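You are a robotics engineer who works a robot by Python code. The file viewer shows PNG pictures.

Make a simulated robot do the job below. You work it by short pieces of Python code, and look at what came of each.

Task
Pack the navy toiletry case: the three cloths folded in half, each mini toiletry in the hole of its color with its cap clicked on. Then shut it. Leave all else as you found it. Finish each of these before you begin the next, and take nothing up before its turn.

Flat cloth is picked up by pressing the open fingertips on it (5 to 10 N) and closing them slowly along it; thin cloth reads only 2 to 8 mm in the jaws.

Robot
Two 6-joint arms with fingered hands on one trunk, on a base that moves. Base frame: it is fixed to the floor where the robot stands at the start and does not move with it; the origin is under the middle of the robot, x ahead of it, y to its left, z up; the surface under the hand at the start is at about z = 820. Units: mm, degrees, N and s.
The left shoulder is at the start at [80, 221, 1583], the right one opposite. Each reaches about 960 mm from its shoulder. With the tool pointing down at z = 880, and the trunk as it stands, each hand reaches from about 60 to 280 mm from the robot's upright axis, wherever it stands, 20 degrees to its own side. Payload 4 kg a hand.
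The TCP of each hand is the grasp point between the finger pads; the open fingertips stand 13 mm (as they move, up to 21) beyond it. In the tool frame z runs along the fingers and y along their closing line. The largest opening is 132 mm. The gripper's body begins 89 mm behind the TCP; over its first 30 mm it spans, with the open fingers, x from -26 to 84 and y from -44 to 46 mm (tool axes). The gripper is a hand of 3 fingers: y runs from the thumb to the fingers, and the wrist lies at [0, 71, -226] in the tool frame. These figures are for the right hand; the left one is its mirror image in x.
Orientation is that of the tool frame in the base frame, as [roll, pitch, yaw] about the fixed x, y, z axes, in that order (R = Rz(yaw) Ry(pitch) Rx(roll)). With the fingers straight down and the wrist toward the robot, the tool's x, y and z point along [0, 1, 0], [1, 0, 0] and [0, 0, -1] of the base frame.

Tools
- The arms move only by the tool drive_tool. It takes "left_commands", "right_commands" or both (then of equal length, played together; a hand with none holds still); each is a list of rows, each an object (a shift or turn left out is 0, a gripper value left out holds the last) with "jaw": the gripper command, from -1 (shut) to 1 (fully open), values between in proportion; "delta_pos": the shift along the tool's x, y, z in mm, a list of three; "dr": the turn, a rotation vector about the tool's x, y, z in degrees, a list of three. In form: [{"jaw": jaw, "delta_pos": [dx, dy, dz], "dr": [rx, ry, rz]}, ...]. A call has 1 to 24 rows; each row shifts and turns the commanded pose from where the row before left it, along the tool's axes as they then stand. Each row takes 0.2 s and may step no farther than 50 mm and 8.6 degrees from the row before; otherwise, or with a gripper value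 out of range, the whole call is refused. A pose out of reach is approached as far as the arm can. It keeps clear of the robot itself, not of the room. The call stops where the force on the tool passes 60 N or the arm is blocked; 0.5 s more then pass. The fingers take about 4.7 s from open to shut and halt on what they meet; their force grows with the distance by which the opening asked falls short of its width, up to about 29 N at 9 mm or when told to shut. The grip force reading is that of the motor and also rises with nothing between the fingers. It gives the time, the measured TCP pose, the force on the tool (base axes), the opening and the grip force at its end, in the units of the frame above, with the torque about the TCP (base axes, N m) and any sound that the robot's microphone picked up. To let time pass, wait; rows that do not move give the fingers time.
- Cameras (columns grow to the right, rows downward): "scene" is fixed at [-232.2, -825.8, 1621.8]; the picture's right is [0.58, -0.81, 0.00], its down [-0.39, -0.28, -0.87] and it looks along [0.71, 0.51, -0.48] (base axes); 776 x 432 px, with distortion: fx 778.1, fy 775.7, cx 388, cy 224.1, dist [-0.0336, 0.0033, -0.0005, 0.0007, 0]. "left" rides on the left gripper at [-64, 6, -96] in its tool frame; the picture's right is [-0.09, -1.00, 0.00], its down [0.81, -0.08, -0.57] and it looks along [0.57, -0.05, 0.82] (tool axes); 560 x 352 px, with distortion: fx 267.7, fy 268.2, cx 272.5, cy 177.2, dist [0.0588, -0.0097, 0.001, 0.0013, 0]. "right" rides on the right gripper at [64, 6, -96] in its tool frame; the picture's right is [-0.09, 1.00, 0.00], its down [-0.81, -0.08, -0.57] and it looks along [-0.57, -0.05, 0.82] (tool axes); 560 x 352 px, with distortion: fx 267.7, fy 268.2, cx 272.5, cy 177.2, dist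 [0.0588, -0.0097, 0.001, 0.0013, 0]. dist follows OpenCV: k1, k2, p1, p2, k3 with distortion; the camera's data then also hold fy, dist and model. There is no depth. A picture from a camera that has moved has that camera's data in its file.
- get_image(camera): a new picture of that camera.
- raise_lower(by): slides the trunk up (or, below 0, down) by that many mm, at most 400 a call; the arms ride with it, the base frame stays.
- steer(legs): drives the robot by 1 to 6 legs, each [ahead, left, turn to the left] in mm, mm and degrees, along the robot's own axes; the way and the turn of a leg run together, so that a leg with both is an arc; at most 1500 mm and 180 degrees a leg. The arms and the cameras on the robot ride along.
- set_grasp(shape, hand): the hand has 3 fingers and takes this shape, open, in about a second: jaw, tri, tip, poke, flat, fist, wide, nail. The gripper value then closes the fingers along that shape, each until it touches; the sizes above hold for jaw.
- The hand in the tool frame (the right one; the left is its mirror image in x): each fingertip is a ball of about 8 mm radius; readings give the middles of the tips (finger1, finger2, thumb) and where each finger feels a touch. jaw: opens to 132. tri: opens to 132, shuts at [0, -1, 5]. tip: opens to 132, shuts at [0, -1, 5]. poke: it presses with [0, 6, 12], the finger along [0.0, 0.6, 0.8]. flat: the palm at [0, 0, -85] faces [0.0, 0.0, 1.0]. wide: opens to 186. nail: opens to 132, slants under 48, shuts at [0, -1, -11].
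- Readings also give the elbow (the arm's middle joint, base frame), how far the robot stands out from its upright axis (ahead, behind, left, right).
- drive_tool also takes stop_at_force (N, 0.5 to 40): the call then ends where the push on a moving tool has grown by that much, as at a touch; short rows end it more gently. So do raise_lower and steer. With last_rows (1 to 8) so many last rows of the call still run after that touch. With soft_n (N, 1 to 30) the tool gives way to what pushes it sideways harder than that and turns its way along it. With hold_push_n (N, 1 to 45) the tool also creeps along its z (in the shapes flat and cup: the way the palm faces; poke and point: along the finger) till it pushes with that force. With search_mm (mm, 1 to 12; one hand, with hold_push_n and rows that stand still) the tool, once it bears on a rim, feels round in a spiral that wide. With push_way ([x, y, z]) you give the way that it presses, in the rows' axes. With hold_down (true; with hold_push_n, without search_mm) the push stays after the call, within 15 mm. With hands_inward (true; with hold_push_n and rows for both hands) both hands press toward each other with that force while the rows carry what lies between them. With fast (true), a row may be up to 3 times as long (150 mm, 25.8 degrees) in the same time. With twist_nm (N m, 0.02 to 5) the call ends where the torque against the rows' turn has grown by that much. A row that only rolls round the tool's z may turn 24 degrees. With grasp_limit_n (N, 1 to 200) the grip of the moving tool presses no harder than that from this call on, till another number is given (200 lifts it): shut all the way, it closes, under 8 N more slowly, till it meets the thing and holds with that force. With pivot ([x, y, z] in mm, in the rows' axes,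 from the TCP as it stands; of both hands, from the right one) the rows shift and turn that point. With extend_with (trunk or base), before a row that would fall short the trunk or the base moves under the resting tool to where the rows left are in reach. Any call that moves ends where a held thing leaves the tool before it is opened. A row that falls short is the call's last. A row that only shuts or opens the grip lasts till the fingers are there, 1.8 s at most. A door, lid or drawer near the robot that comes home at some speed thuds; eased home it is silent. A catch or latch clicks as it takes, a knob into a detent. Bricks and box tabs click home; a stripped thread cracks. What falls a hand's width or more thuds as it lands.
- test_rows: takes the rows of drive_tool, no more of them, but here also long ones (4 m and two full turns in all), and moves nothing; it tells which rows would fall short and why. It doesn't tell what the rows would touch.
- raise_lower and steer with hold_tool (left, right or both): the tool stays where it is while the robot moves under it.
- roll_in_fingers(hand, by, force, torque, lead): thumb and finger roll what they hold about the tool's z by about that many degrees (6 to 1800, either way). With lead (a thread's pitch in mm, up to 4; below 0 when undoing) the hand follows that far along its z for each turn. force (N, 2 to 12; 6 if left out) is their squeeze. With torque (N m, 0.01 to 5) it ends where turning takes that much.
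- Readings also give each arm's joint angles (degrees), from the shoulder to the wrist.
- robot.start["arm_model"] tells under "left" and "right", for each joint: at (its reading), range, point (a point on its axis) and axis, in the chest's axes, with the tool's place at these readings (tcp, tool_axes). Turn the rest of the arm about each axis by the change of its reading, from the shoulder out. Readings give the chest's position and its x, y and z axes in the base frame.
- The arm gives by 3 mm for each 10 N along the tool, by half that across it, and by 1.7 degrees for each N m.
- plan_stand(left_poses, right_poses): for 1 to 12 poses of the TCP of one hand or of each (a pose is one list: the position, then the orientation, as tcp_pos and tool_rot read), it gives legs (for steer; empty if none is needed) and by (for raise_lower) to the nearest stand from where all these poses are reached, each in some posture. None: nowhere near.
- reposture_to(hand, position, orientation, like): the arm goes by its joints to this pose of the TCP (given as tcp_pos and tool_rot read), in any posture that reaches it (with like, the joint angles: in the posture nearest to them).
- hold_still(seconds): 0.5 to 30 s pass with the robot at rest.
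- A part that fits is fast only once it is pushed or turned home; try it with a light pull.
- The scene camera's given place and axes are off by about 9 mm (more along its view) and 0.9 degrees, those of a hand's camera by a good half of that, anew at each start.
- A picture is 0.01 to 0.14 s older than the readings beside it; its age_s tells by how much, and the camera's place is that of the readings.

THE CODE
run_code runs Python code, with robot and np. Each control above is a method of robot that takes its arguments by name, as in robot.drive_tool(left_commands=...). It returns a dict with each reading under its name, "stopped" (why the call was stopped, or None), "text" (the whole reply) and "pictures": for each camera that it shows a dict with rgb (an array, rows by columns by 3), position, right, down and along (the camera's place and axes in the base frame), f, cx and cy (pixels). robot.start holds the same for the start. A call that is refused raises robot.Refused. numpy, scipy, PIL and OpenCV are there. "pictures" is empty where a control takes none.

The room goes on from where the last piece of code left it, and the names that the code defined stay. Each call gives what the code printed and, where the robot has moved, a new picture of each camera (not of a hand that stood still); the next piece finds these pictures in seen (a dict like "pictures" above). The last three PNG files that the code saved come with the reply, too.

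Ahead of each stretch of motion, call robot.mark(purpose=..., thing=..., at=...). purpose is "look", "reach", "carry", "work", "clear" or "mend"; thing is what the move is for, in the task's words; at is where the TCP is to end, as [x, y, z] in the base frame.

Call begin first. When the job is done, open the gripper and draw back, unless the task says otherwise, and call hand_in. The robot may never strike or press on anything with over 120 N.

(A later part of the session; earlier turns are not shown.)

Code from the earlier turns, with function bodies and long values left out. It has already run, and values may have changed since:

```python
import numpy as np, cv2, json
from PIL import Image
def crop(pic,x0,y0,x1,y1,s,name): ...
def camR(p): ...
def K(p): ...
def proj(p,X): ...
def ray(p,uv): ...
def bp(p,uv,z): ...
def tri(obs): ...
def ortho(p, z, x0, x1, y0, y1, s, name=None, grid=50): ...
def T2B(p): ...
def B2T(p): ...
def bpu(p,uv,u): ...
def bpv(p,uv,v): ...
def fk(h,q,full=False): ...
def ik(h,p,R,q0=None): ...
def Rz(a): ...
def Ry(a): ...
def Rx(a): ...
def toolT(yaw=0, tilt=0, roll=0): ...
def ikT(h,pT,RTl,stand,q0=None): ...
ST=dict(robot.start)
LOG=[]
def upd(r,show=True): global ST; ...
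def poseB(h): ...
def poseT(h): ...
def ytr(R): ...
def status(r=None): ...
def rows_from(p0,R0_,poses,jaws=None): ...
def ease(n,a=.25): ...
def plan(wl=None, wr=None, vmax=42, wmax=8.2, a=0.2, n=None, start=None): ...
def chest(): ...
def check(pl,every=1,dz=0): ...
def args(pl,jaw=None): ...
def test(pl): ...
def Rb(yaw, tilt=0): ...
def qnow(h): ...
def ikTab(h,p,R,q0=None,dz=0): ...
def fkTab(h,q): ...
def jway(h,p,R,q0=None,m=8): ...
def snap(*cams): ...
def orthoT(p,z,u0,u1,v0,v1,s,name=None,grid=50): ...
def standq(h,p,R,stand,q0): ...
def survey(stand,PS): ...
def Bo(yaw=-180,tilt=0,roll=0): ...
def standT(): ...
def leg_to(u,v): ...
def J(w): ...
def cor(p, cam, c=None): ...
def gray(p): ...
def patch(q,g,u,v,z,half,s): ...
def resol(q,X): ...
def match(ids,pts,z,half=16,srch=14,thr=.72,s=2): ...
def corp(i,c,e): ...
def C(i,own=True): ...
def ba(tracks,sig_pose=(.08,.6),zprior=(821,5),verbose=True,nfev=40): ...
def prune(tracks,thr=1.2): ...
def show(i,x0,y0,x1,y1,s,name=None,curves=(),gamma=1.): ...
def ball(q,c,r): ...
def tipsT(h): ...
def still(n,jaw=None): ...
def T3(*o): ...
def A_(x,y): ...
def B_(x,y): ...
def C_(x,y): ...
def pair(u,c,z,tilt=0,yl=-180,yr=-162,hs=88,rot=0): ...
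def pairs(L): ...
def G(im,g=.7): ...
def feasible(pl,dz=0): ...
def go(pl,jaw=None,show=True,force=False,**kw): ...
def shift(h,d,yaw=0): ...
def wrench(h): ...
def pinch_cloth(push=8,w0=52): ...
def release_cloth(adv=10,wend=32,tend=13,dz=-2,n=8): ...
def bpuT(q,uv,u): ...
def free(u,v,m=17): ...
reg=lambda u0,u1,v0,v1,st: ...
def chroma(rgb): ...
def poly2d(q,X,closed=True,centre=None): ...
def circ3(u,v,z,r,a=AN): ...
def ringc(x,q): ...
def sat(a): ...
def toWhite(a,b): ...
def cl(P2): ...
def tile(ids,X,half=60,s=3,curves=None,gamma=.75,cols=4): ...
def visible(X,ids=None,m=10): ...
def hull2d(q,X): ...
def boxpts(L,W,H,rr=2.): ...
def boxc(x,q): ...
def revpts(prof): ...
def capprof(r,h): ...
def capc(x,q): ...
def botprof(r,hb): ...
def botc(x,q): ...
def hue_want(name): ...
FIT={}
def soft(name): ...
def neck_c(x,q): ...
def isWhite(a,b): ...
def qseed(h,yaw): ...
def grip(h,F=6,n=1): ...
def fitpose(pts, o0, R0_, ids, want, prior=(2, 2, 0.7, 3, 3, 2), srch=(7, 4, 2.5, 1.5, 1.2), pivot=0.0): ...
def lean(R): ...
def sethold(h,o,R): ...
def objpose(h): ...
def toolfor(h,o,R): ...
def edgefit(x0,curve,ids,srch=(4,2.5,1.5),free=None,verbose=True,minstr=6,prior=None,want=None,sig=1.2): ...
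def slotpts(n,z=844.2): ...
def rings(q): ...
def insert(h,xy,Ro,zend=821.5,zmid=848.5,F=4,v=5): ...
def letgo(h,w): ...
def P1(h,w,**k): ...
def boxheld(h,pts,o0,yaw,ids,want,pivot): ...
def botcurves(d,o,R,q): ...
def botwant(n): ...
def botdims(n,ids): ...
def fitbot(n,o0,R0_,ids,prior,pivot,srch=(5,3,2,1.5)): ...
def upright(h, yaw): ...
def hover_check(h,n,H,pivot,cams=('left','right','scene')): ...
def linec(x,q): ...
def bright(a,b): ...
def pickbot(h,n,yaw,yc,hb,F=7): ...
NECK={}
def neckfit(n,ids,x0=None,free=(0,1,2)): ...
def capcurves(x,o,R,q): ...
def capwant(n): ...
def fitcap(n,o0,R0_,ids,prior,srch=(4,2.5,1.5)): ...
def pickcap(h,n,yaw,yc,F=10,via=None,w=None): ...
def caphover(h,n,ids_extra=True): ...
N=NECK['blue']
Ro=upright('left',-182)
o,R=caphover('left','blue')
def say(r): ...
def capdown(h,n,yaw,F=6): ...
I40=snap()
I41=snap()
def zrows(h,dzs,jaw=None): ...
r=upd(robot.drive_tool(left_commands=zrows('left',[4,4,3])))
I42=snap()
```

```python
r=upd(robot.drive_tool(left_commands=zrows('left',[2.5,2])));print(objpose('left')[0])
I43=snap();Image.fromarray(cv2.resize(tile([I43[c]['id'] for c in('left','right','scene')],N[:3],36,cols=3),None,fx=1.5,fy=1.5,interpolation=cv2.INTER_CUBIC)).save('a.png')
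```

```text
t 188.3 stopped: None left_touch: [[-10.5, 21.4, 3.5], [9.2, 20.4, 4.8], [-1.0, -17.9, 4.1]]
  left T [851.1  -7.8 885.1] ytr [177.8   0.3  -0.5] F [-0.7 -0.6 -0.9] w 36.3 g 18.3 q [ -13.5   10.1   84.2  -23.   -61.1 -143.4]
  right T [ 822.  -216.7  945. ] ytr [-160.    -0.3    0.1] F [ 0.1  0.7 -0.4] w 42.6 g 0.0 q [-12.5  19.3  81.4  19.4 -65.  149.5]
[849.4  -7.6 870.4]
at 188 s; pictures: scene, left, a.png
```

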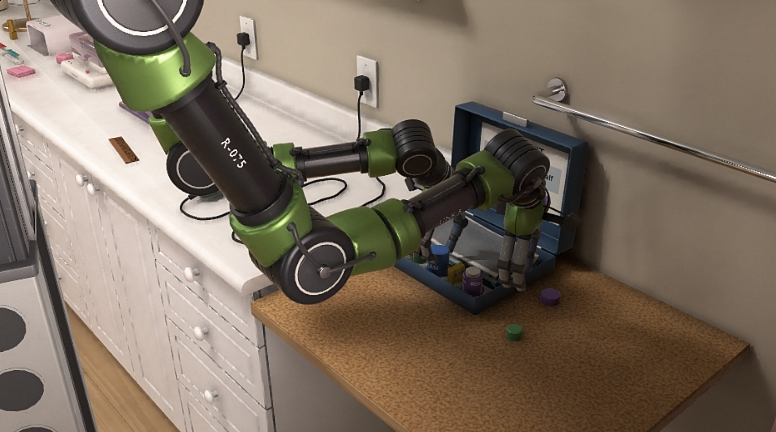

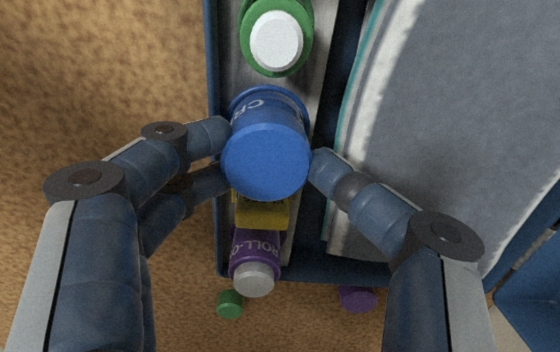

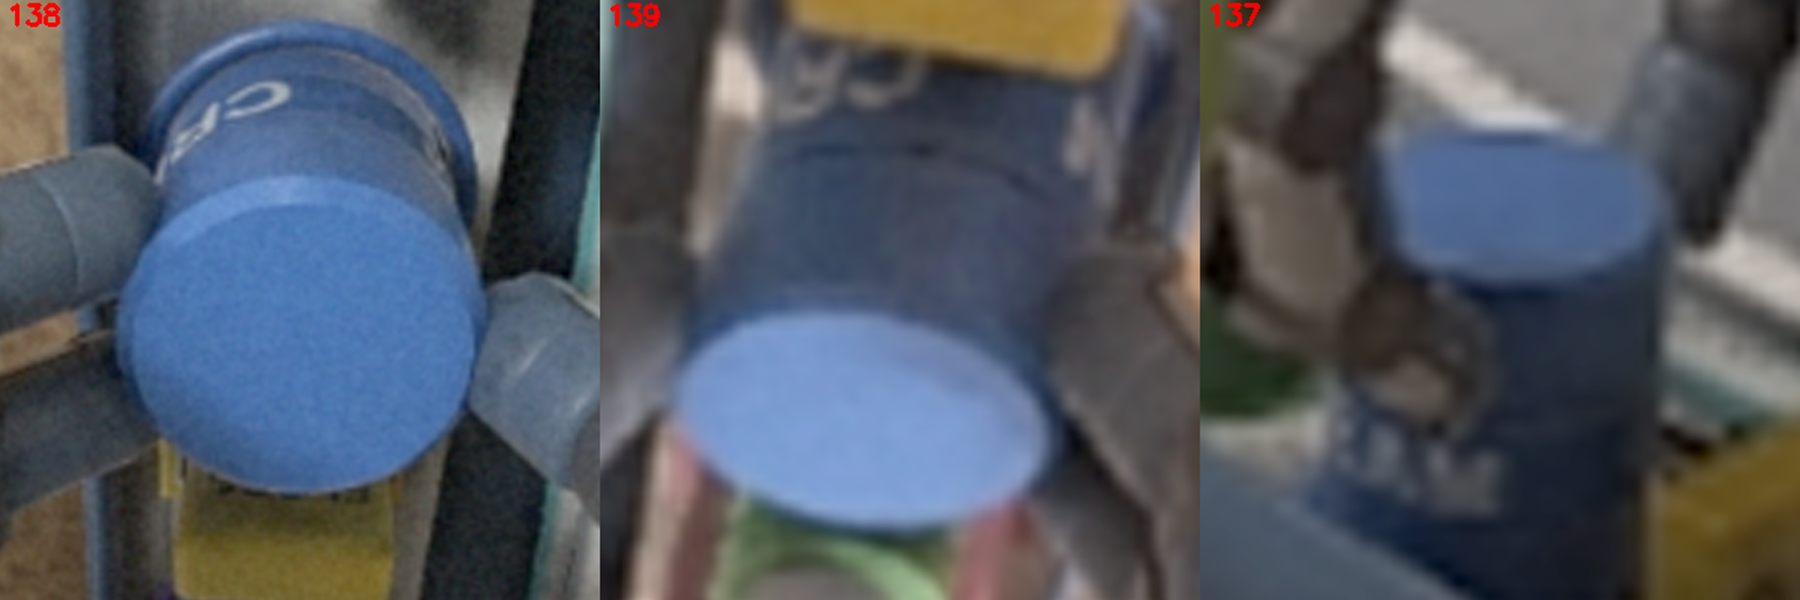

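```python
r=upd(robot.drive_tool(left_commands=zrows('left',[-3,-2.5])))
robot.mark(purpose="clear",thing="blue cap",at=list(T2B([851,-8,912])))
letgo('left',50)
p,R=poseT('left')
robot.mark(purpose="reach",thing="orange cap",at=list(T2B([699,120.7,835])))
r=go(P1('left',[(p+[0,0,28],R),([790,20,915],Bo(-181)),([698.8,120.7,875],Bo(-180))],vmax=36),J(44))
I44=snap();l=I44['left']['id']
FIT['orangecap']=edgefit(FIT['orangecap'],capc,[l,81,88,90,121,4,53],srch=(2.5,1.5),want=capwant('orange'))
Image.fromarray(tile([l,81,88,53],[*FIT['orangecap'][:2],828],30,curves=lambda q:[cl(capc(FIT['orangecap'],q)[0])])).save('c.png')
def pickcap(h,n,yaw,yc,F=10):
    xy=FIT[n+'cap'][:2];Rt=Bo(yaw);p=np.array([xy[0],xy[1],820.3+10+4.8])-Rt[:,1]*yc
    go(P1(h,[(p+[0,0,16],Rt),(p,Rt)],vmax=18));Ib=snap(h)[h]['id']
    o0,R,cv0=fitcap(n,np.array([*xy,820.3]),np.eye(3),[Ib],(2,2,.1,.1,.1));print('before grip',o0)
    grip(h,F);i=snap(h)[h]['id']
    o,R,cv=fitcap(n,o0+[0,0,.1],np.eye(3),[i],(3,3,.2,.6,.6));sethold(h,o,R)
    Image.fromarray(np.hstack([cv2.resize(tile([k],[*xy,830],30,curves=c,cols=1),None,fx=2,fy=2) for k,c in((Ib,cv0),(i,cv))])).save('b.png')
    return np.linalg.norm(lean(R))<6 and ST[h+'_gripper_force']>3
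assert np.linalg.norm(FIT['orangecap'][:2]-[697.1,120.7])<1.5
ok=pickcap('left','orange',-180,1.7)
```

```text
t 189.5 stopped: None left_touch: [[-9.8, 21.2, 3.6], [9.1, 20.2, 4.0], [-1.8, -18.3, 3.4]]
  left T [851.2  -8.  880.4] ytr [177.7   0.2  -0.5] F [-1.  -0.7  0.6] w 36.3 g 18.3 q [ -13.5   10.2   83.4  -23.2  -60.4 -143. ]
  right T [ 822.  -216.7  944.9] ytr [-160.    -0.3    0.1] F [ 0.2  0.9 -0.2] w 42.6 g 0.1 q [-12.5  19.3  81.4  19.4 -65.  149.5]
open 49.5 [-0.6 -0.4 -0.3] None []
  left 9 rows, err 0.0 margins [ 92.  46.  34. 141.  47.  27.] step 7 low elbow [ 411.  241. 1110.] end q [  -9.  -20.  113.  -22.  -59. -145.]
t 193.2 stopped: None
  left T [698.3 120.8 874.2] ytr [-180.    -0.2    0.2] F [-0.4 -0.7 -0.7] w 42.6 g 0.0 q [  -8.7  -20.3  113.   -21.6  -58.1 -145.1]
  right T [ 822.3 -216.6  944.8] ytr [-160.    -0.3    0.1] F [ 0.3  0.8 -0.2] w 42.6 g 0.1 q [-12.5  19.5  81.1  19.4 -64.9 149.5]
[697.32 120.88  15.84  15.2 ] [(141, 119, 0.41), (81, 112, 0.45), (88, 116, 0.35), (90, 117, 0.29), (121, 60, 0.29), (4, 115, 0.29), (53, 75, 0.54)]
  left 3 rows, err 0.0 margins [ 98.  47.  37. 141.  58.  28.] step 3 low elbow [ 332.  286. 1119.] end q [  -9.  -19.  105.  -23.  -53. -142.]
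t 194.3 stopped: None
  left T [699.2 121.1 836. ] ytr [-180.     0.2   -0.2] F [-0.1 -0.7 -0.1] w 42.6 g 0.0 q [  -8.6  -19.2  105.9  -23.1  -52.9 -142.6]
  right T [ 822.1 -216.4  945. ] ytr [-160.    -0.3    0.1] F [ 0.5  0.6 -0.1] w 42.6 g 0.0 q [-12.5  19.4  81.2  19.4 -64.9 149.5]
[-0.35 -0.3   0.02 -0.    0.  ] [(143, 116, 0.36)]
before grip [697.  120.6 820.3]
t 195.9 stopped: None left_touch: [[-8.7, 14.3, 5.4], [9.3, 13.9, 5.0], [-0.4, -14.3, 4.3]]
  left T [699.1 121.4 835.6] ytr [-180.     0.3   -0.2] F [ 0.3 -0.6  0.6] w 23.8 g 7.1 q [  -8.5  -19.2  105.8  -23.   -52.8 -142.7]
  right T [ 822.1 -216.6  944.9] ytr [-160.    -0.3    0.1] F [ 0.2  0.8 -0.1] w 42.6 g 0.0 q [-12.5  19.4  81.1  19.4 -64.9 149.5]
[[-12.2, 19.4, 5.8], [11.6, 18.7, 4.5], [0.1, -20.3, 4.4]] ['left_touch: [[-8.7, 14.3, 5.4], [9.3, 13.9, 5.0], [-0.4, -14.3, 4.3]]']
[ 1.59 -0.28  0.03 -0.08 -0.07] [(144, 90, 0.48)]
object bottom [698.57 120.29 820.45] lean [-0.07  0.08] yaw 0.0 in tool [ 1.13  0.47 15.15]
at 196 s; pictures: scene, left, c.png, b.png
```

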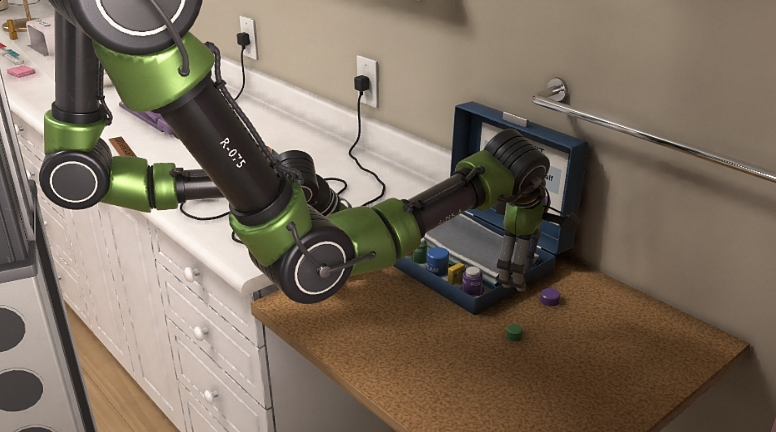

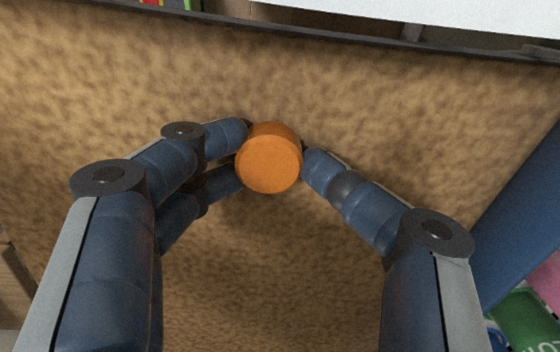

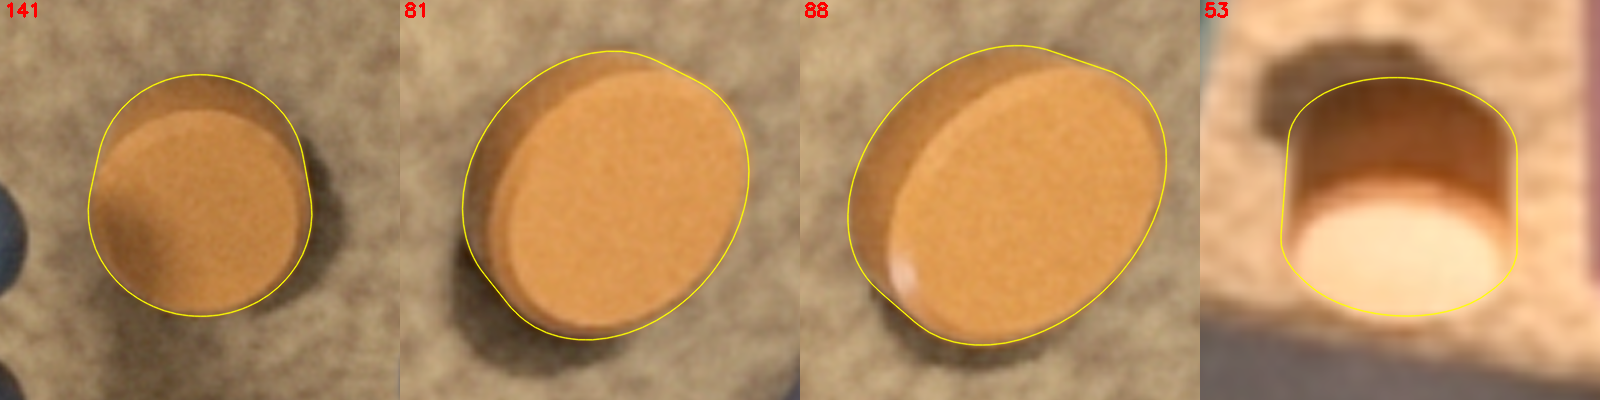

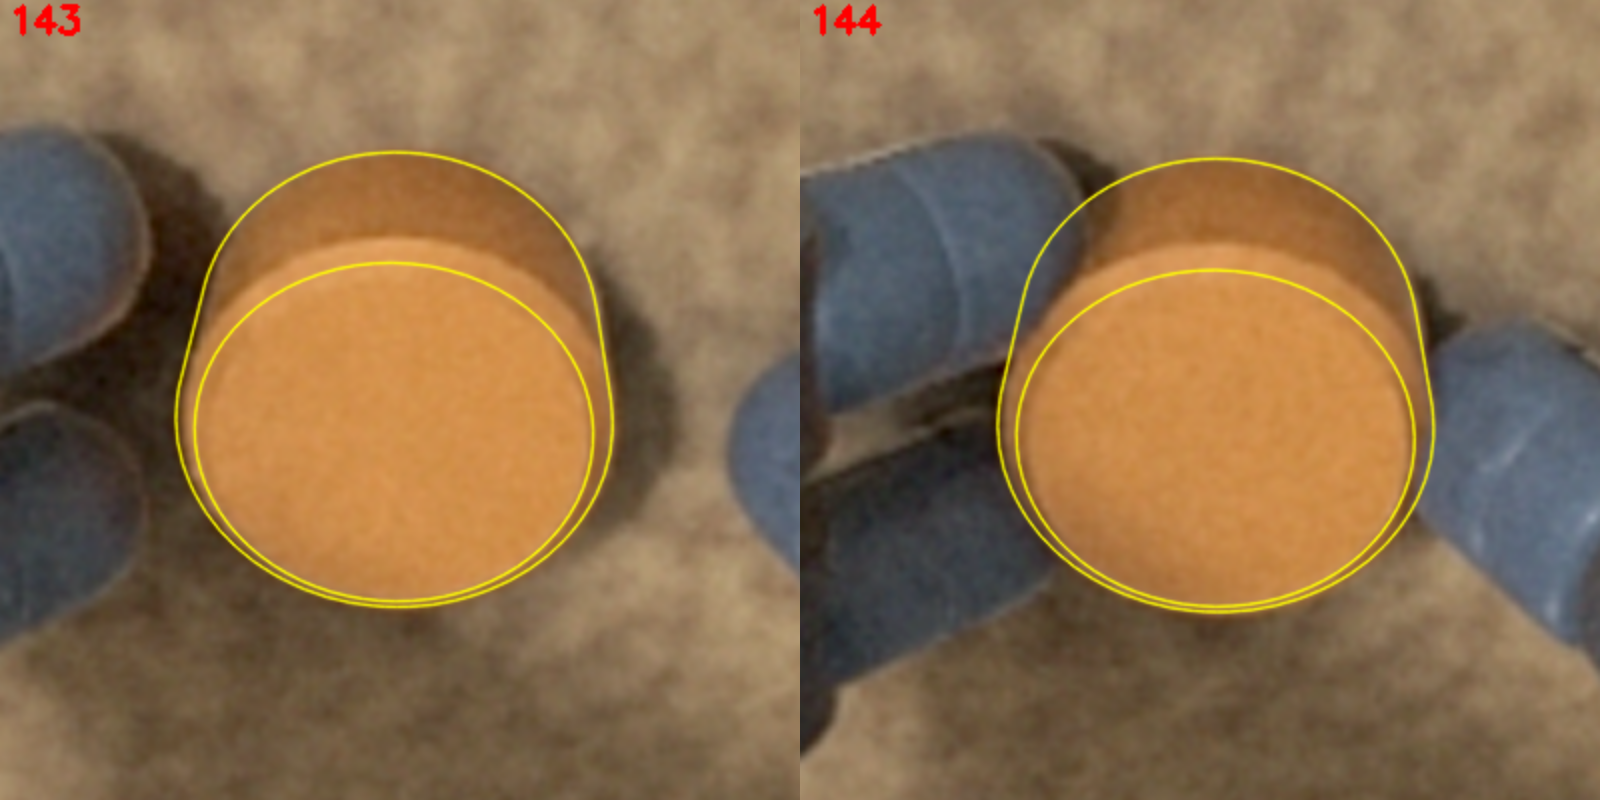

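```python
print(visible(NECK['orange'][:3],[i for i in range(113,len(LOG)) if LOG[i]['cam']=='left']))
cv=neckfit('orange',[121,123,124],x0=NECK['orange'],free=(0,1,2))
N=NECK['orange'];Ro=upright('left',-182)
robot.mark(purpose="carry",thing="orange cap",at=list(T2B(toolfor('left',[N[0],N[1],882],Ro)[0])))
pl=P1('left',[toolfor('left',[702,120.5,850],upright('left',-180)),toolfor('left',[760,122,898],Ro),toolfor('left',[N[0]-14,N[1],904],Ro),toolfor('left',[N[0],N[1],897],Ro)],vmax=30)
r=go(pl);o,R=caphover('left','orange')
```

```text
[(114, 145), (118, 145), (121, 145)]
[853.41 123.91 890.64  10.64] [(121, 105, 0.12), (123, 28, 0.49), (124, 28, 0.3)]
  left 8 rows, err 0.0 margins [ 98.  47.  34. 142.  51.   9.] step 5 low elbow [ 395.  249. 1110.] end q [   3.    2.   98.  -11.  -62. -163.]
t 198.2 stopped: None left_touch: [[-9.5, 13.7, 4.8], [9.0, 14.0, 5.3], [1.1, -14.5, 3.8]]
  left T [853.8 125.1 912.7] ytr [178.4   0.3  -0.1] F [-1.3  0.1  0.6] w 23.8 g 9.9 q [   3.2    1.7   99.1  -11.3  -62.5 -162.7]
  right T [ 821.8 -216.3  945. ] ytr [-160.    -0.3    0.1] F [ 0.3  0.8 -0.3] w 42.6 g 0.0 q [-12.5  19.3  81.4  19.4 -65.  149.5]
[ 0.37 -0.24 -0.23 -0.05  0.2 ] [(146, 76, 0.46), (147, 0, None), (145, 0, None)]
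fit bottom [853.6 123.7 897.3] lean [0.1 0.2] | by kinematics [853.2 124.  897.5] [-0.1  0.2] | neck [853.4 123.9 890.6]
at 198 s; pictures: scene, left, a.png
```

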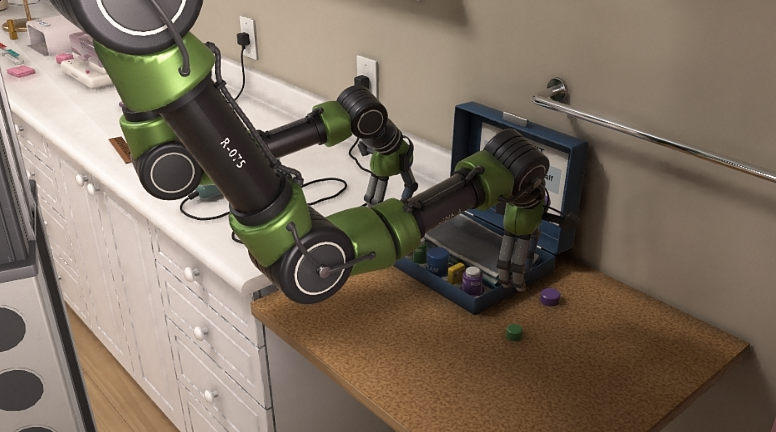

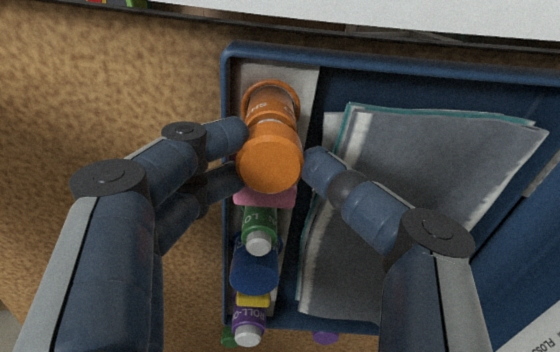

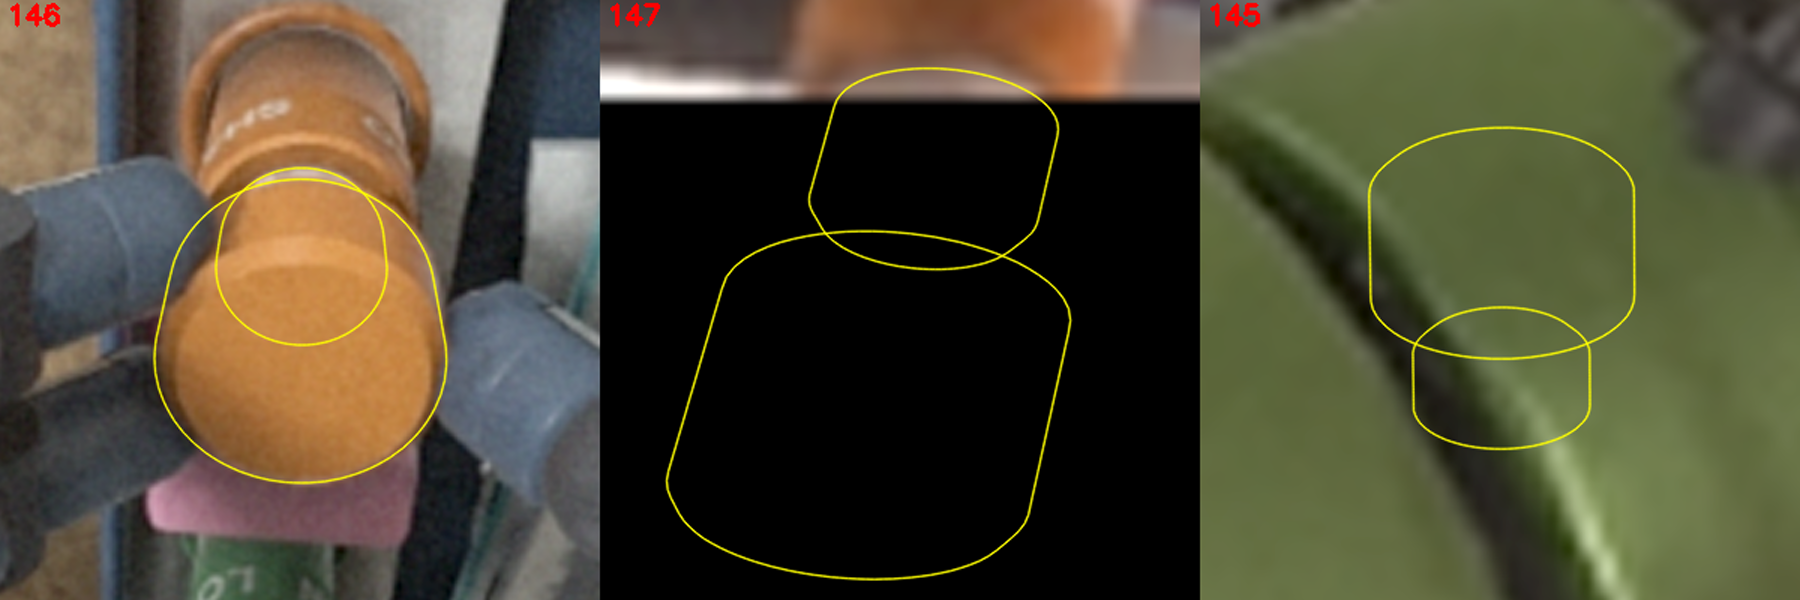

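```python
def cap_on(h,n,yaw):
    N=NECK[n];robot.mark(purpose="work",thing=n+" cap",at=list(T2B(toolfor(h,N[:3]-[0,0,9],upright(h,yaw))[0])))
    r=capdown(h,n,yaw);I0=snap();heard='heard' in r['text'];z0=poseT(h)[0][2]
    ims=[tile([I0[c]['id'] for c in('left','right','scene')],N[:3]-[0,0,8],36,cols=3)]
    if N[2]-objpose(h)[0][2]>5.5:
        r=upd(robot.drive_tool(**{h+'_commands':still(6,-1)},hold_push_n=17,grasp_limit_n=18));heard|='snap' in r['text']
        print('depth %.1f'%(N[2]-objpose(h)[0][2]),'snap' if heard else 'NO SNAP')
        if heard:
            r=upd(robot.drive_tool(**{h+'_commands':zrows(h,[5,5,4])}));print('lifted by',poseT(h)[0][2]-z0)
        I1=snap();ims.append(tile([I1[c]['id'] for c in('left','right','scene')],N[:3]-[0,0,8],36,cols=3))
    Image.fromarray(cv2.resize(np.vstack(ims),None,fx=1.3,fy=1.3,interpolation=cv2.INTER_CUBIC)).save('a.png');return z0
sethold('left',(o+objpose('left')[0])/2,objpose('left')[1])
z0=cap_on('left','orange',-182)
```

```text
object bottom [853.38 123.85 897.43] lean [-0.07  0.18] yaw -1.6 in tool [ 1.25  0.3  15.27]
  left 8 rows, err 0.0 margins [104.  68.  49. 152.  53.   9.] step 1 low elbow [ 456.  229. 1113.] end q [   3.    2.   95.  -12.  -60. -162.]
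t 200.1 stopped: None left_touch: [[-8.7, 13.1, 4.1], [8.7, 14.5, 3.5], [1.7, -15.2, 3.5]]
  left T [853.8 125.1 897.3] ytr [177.9   0.2  -0.1] F [ 0.  -0.6  4.5] w 24.8 g 9.7 q [   3.3    1.5   96.7  -11.1  -59.8 -162.8]
  right T [ 821.8 -216.5  945. ] ytr [-160.    -0.3    0.1] F [ 0.1  0.6 -0.3] w 42.6 g 0.1 q [-12.5  19.3  81.3  19.4 -64.9 149.5]
cap bottom [853.4 123.8 882. ] depth 8.6
['left_touch: [[-8.7, 13.1, 4.1], [8.7, 14.5, 3.5], [1.7, -15.2, 3.5]]']
t 201.5 stopped: None left_touch: [[-8.6, 14.7, 4.0], [9.5, 13.9, 3.2], [0.2, -14.2, 1.6]] heard: snap
  left T [854.5 124.3 893.3] ytr [177.8   0.1  -0.1] F [-1.7 -0.1 15.1] w 25.4 g 18.1 q [   3.3    1.8   95.6  -11.2  -58.9 -162.6]
  right T [ 821.3 -216.6  945.2] ytr [-160.    -0.4    0.1] F [0.1 0.7 0. ] w 42.6 g 0.1 q [-12.5  19.5  81.   19.5 -64.8 149.4]
depth 12.6 snap
t 202.6 stopped: None left_touch: [[-9.3, 14.4, 3.6], [7.6, 15.1, 3.0], [0.8, -14.0, 2.7]]
  left T [853.8 124.9 899.7] ytr [177.9   0.3  -0.1] F [-0.2 -0.3 -0.5] w 24.8 g 17.5 q [   3.3    1.5   97.1  -11.1  -60.3 -162.9]
  right T [ 822.1 -216.3  945.2] ytr [-160.    -0.3    0.1] F [-0.3  0.5 -0.4] w 42.6 g 0.0 q [-12.5  19.3  81.4  19.4 -65.  149.5]
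lifted by 2.400000000000091
at 203 s; pictures: scene, left, a.png
```

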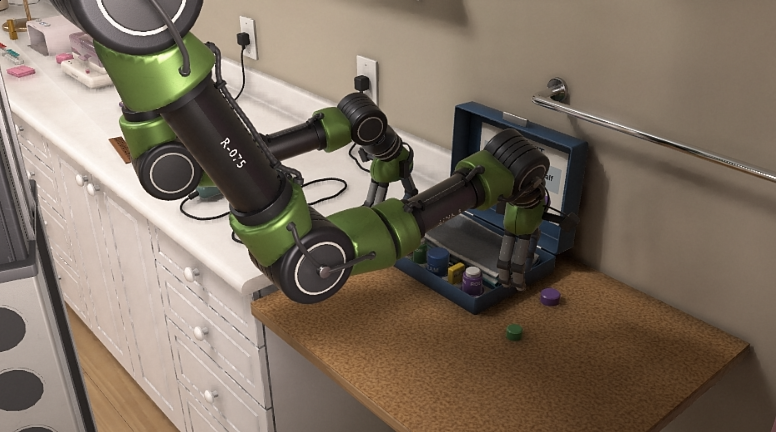

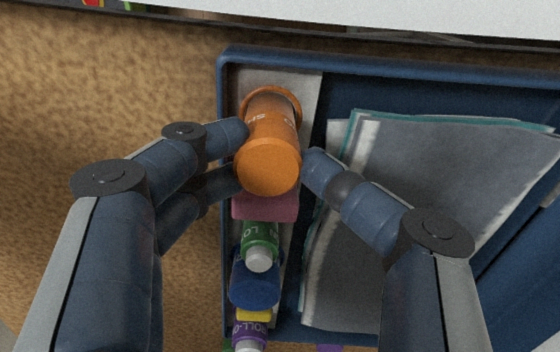

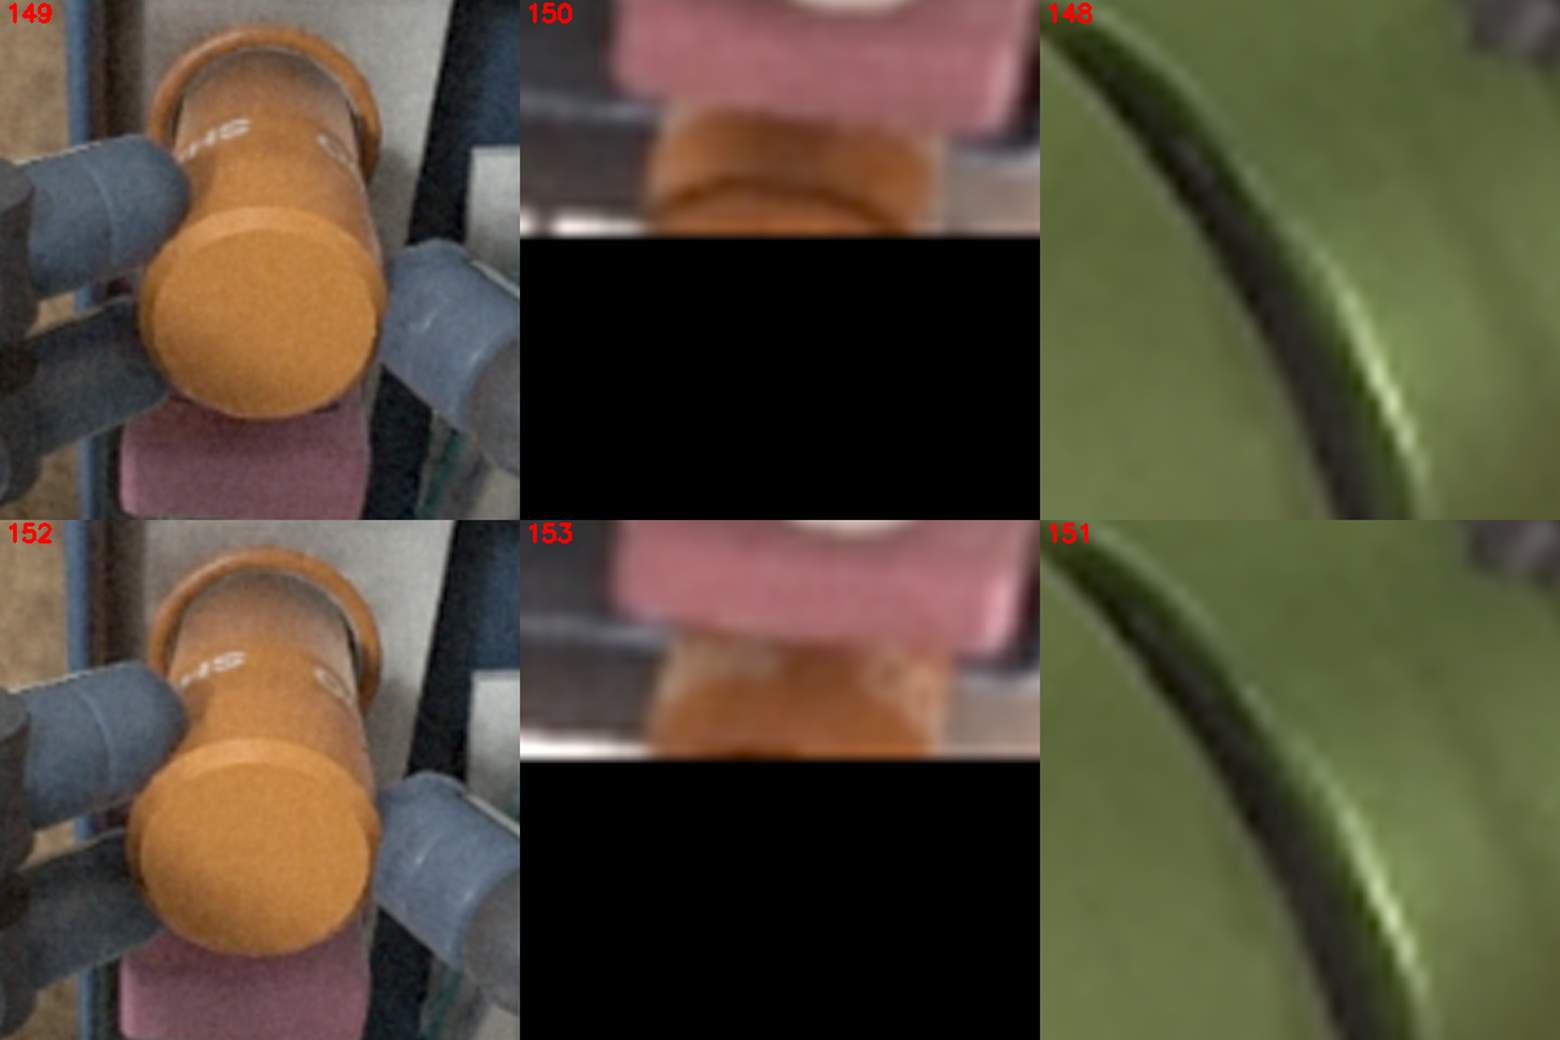

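```python
r=upd(robot.drive_tool(left_commands=zrows('left',[-2,-2])))
robot.mark(purpose="clear",thing="orange cap",at=list(T2B([854,125,930])))
letgo('left',40)
a=show(3,485,100,545,140,12,gamma=.8);b=show(7,335,280,410,320,12,gamma=.6)
Image.fromarray(np.hstack([a,b])).save('a.png')
Image.fromarray(np.hstack([show(3,440,90,600,270,5,gamma=.6),show(7,250,130,500,310,5,gamma=.5)])).save('b.png')
```

```text
t 203.4 stopped: None left_touch: [[-9.0, 14.1, 3.7], [9.1, 15.3, 2.2], [0.7, -14.1, 3.2]]
  left T [853.8 125.1 896.4] ytr [177.9   0.4  -0.1] F [-0.2 -1.   0. ] w 24.8 g 17.7 q [   3.3    1.5   96.6  -11.1  -59.8 -162.8]
  right T [ 822.2 -216.4  945. ] ytr [-160.    -0.3    0.1] F [-0.1  0.6 -0.5] w 42.6 g 0.1 q [-12.5  19.3  81.4  19.4 -65.  149.5]
open 40.3 [-0.4 -1.3  0.6] None []
at 205 s; pictures: scene, left, a.png
```

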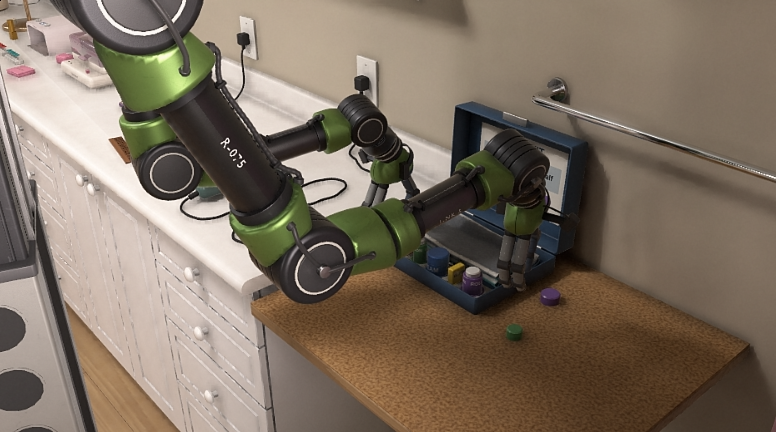

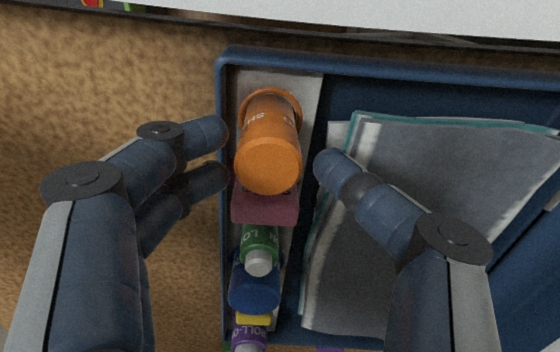

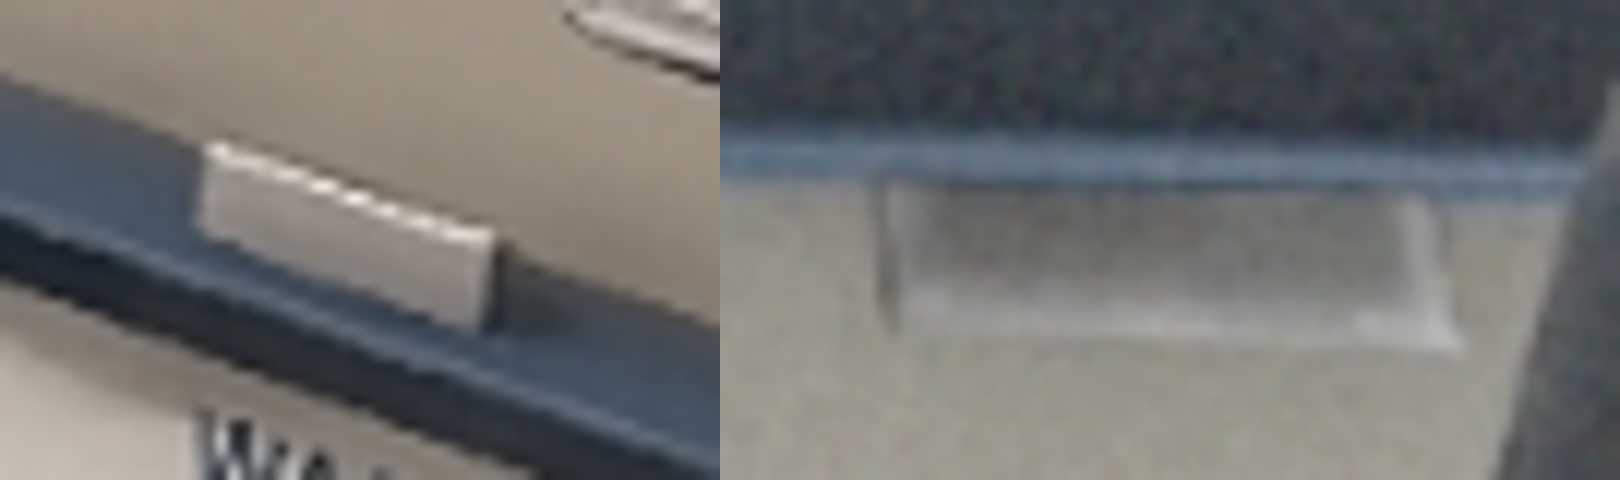

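```python
I=snap();print({c:I[c]['id'] for c in I})
for c in I: Image.fromarray(I[c]['rgb']).resize((I[c]['rgb'].shape[1]*2,I[c]['rgb'].shape[0]*2),Image.LANCZOS).save(c+'.png')
status()
print(FIT['greencap'],FIT['purplecap'],NECK)
```

```text
{'scene': 154, 'left': 155, 'right': 156}
  left T [853.9 125.  896.5] ytr [177.9   0.3  -0.1] F [-0.4 -1.3  0.6] w 40.3 g 0.0 q [   3.3    1.5   96.6  -11.1  -59.8 -162.8]
  right T [ 822.2 -216.4  944.9] ytr [-160.    -0.3    0.1] F [-0.3  0.4 -0.6] w 42.6 g 0.1 q [-12.5  19.3  81.3  19.4 -64.9 149.5]
[ 819.5 -216.6   13.2   16.8] [ 948.3 -192.6   17.    17.3] {'orange': array([853.4, 123.9, 890.6,  10.6]), 'green': array([850.7,  42.3, 890.9,   8.9]), 'blue': array([849.1,  -7.6, 874.7,  16.2]), 'purple': array([845.2, -97.2, 886.2,  13.5])}
at 205 s; pictures: scene.png, left.png, right.png
```

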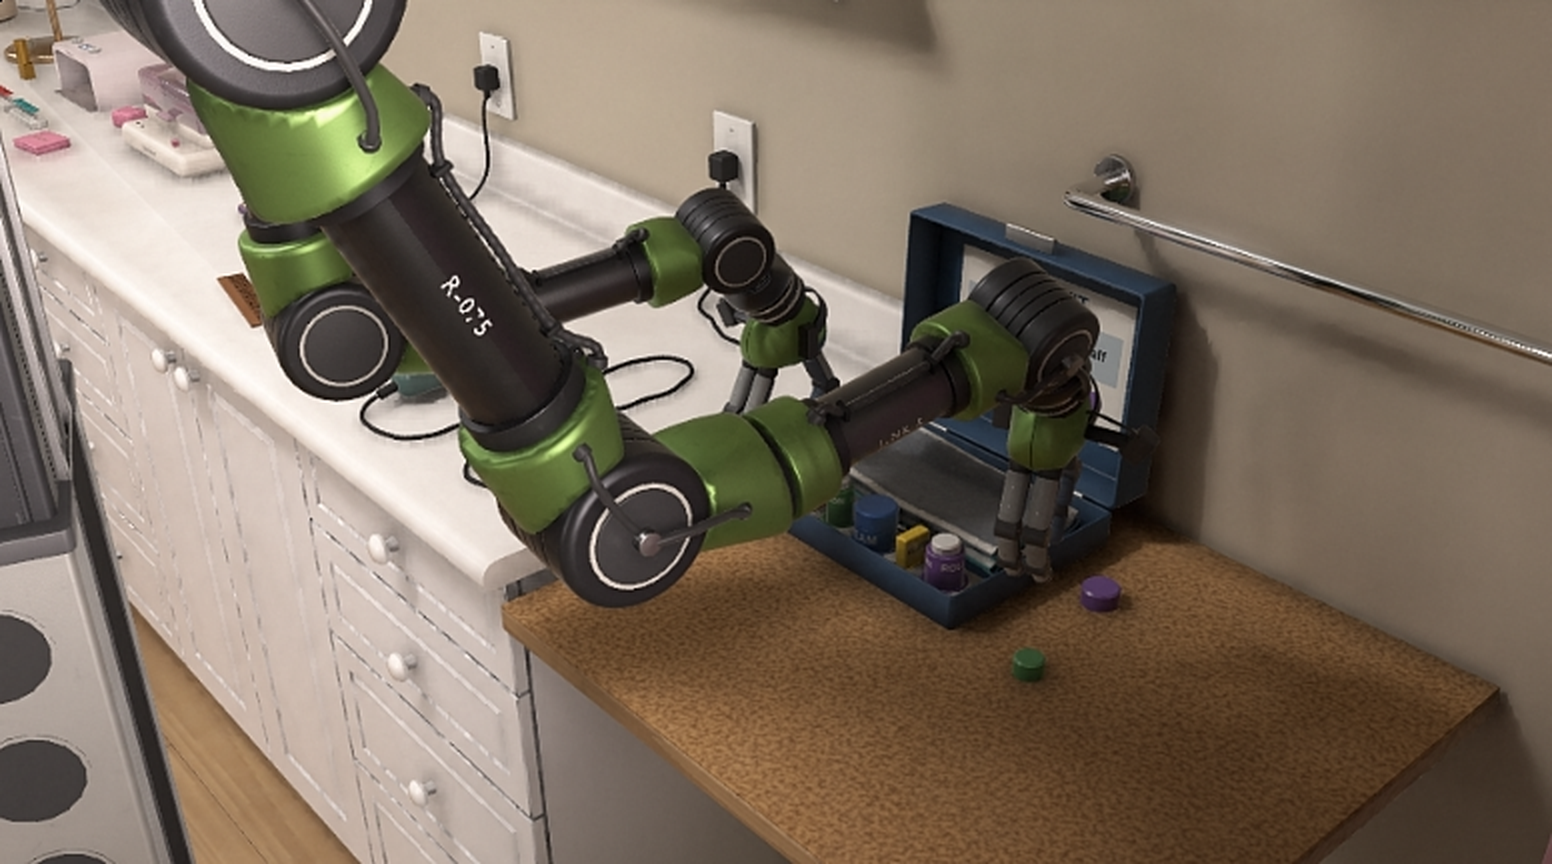

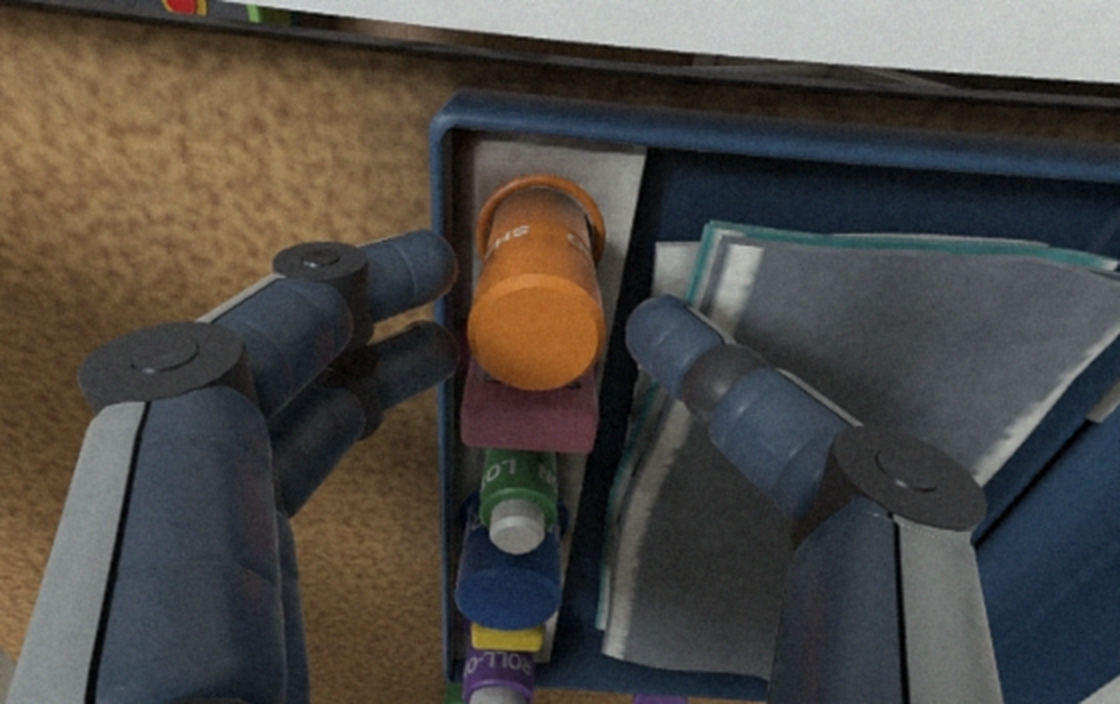

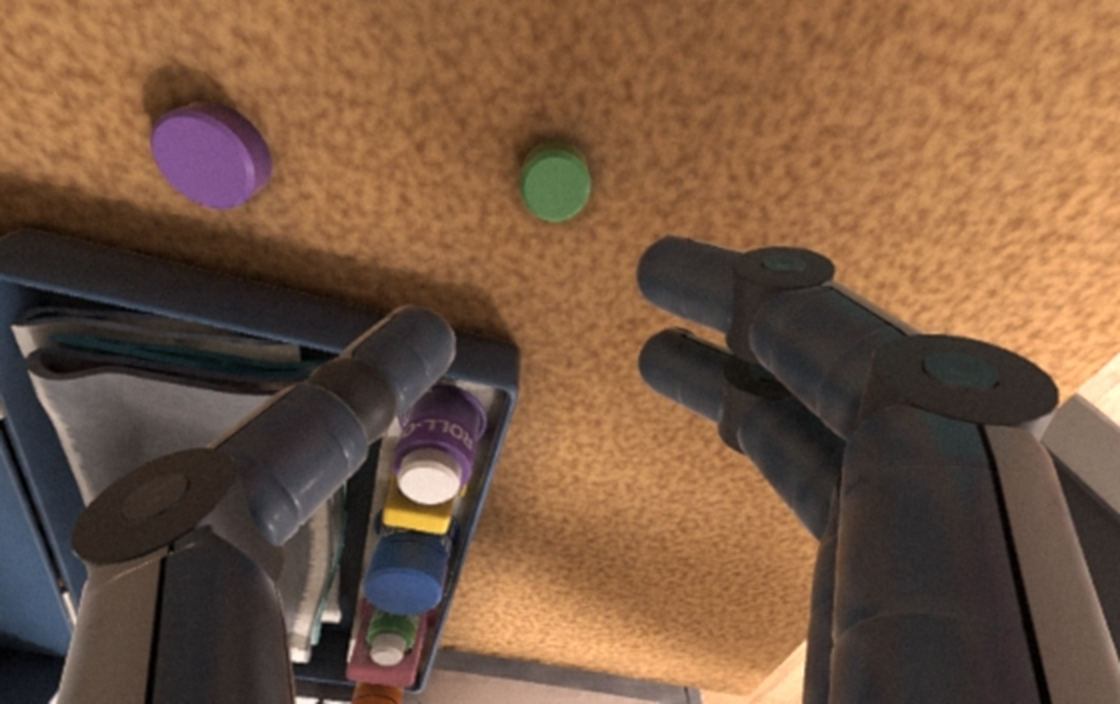

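```python
Xt=np.array([1045,10,1085.])
cand=[]
for i,L in enumerate(LOG):
    try:q=C(i)
    except Exception as e: continue
    uv=proj(q,Xt)[0];H,W=q['rgb'].shape[:2]
    if 10<uv[0]<W-10 and 10<uv[1]<H-10: cand.append((i,L['cam'],round(float(np.linalg.norm(q['position']-Xt))),q['position'].round()))
print([c for c in cand if c[1]!='scene'])
ids=[c[0] for c in cand if c[1]!='scene'][:11]+[154]
Image.fromarray(tile(ids,Xt,60,cols=4)).save('a.png')
```

```text
[(4, 'left', 689, array([ 372.,  150., 1126.])), (7, 'left', 400, array([ 647.,  -13., 1126.]))]
at 205 s; pictures: a.png
```

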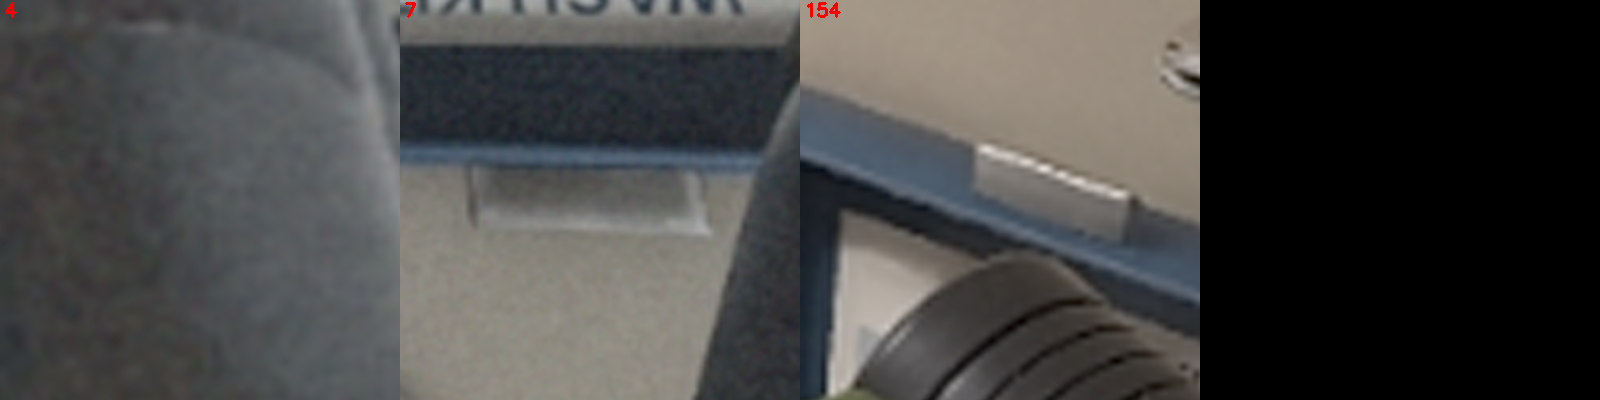

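```python
show(3,440,90,600,270,8,'a.png',gamma=.75)
show(7,240,120,500,340,5,'b.png',gamma=.7)
show(154,440,90,600,270,8,'c.png',gamma=.75)
```

```text
at 205 s; pictures: a.png, b.png, c.png
```

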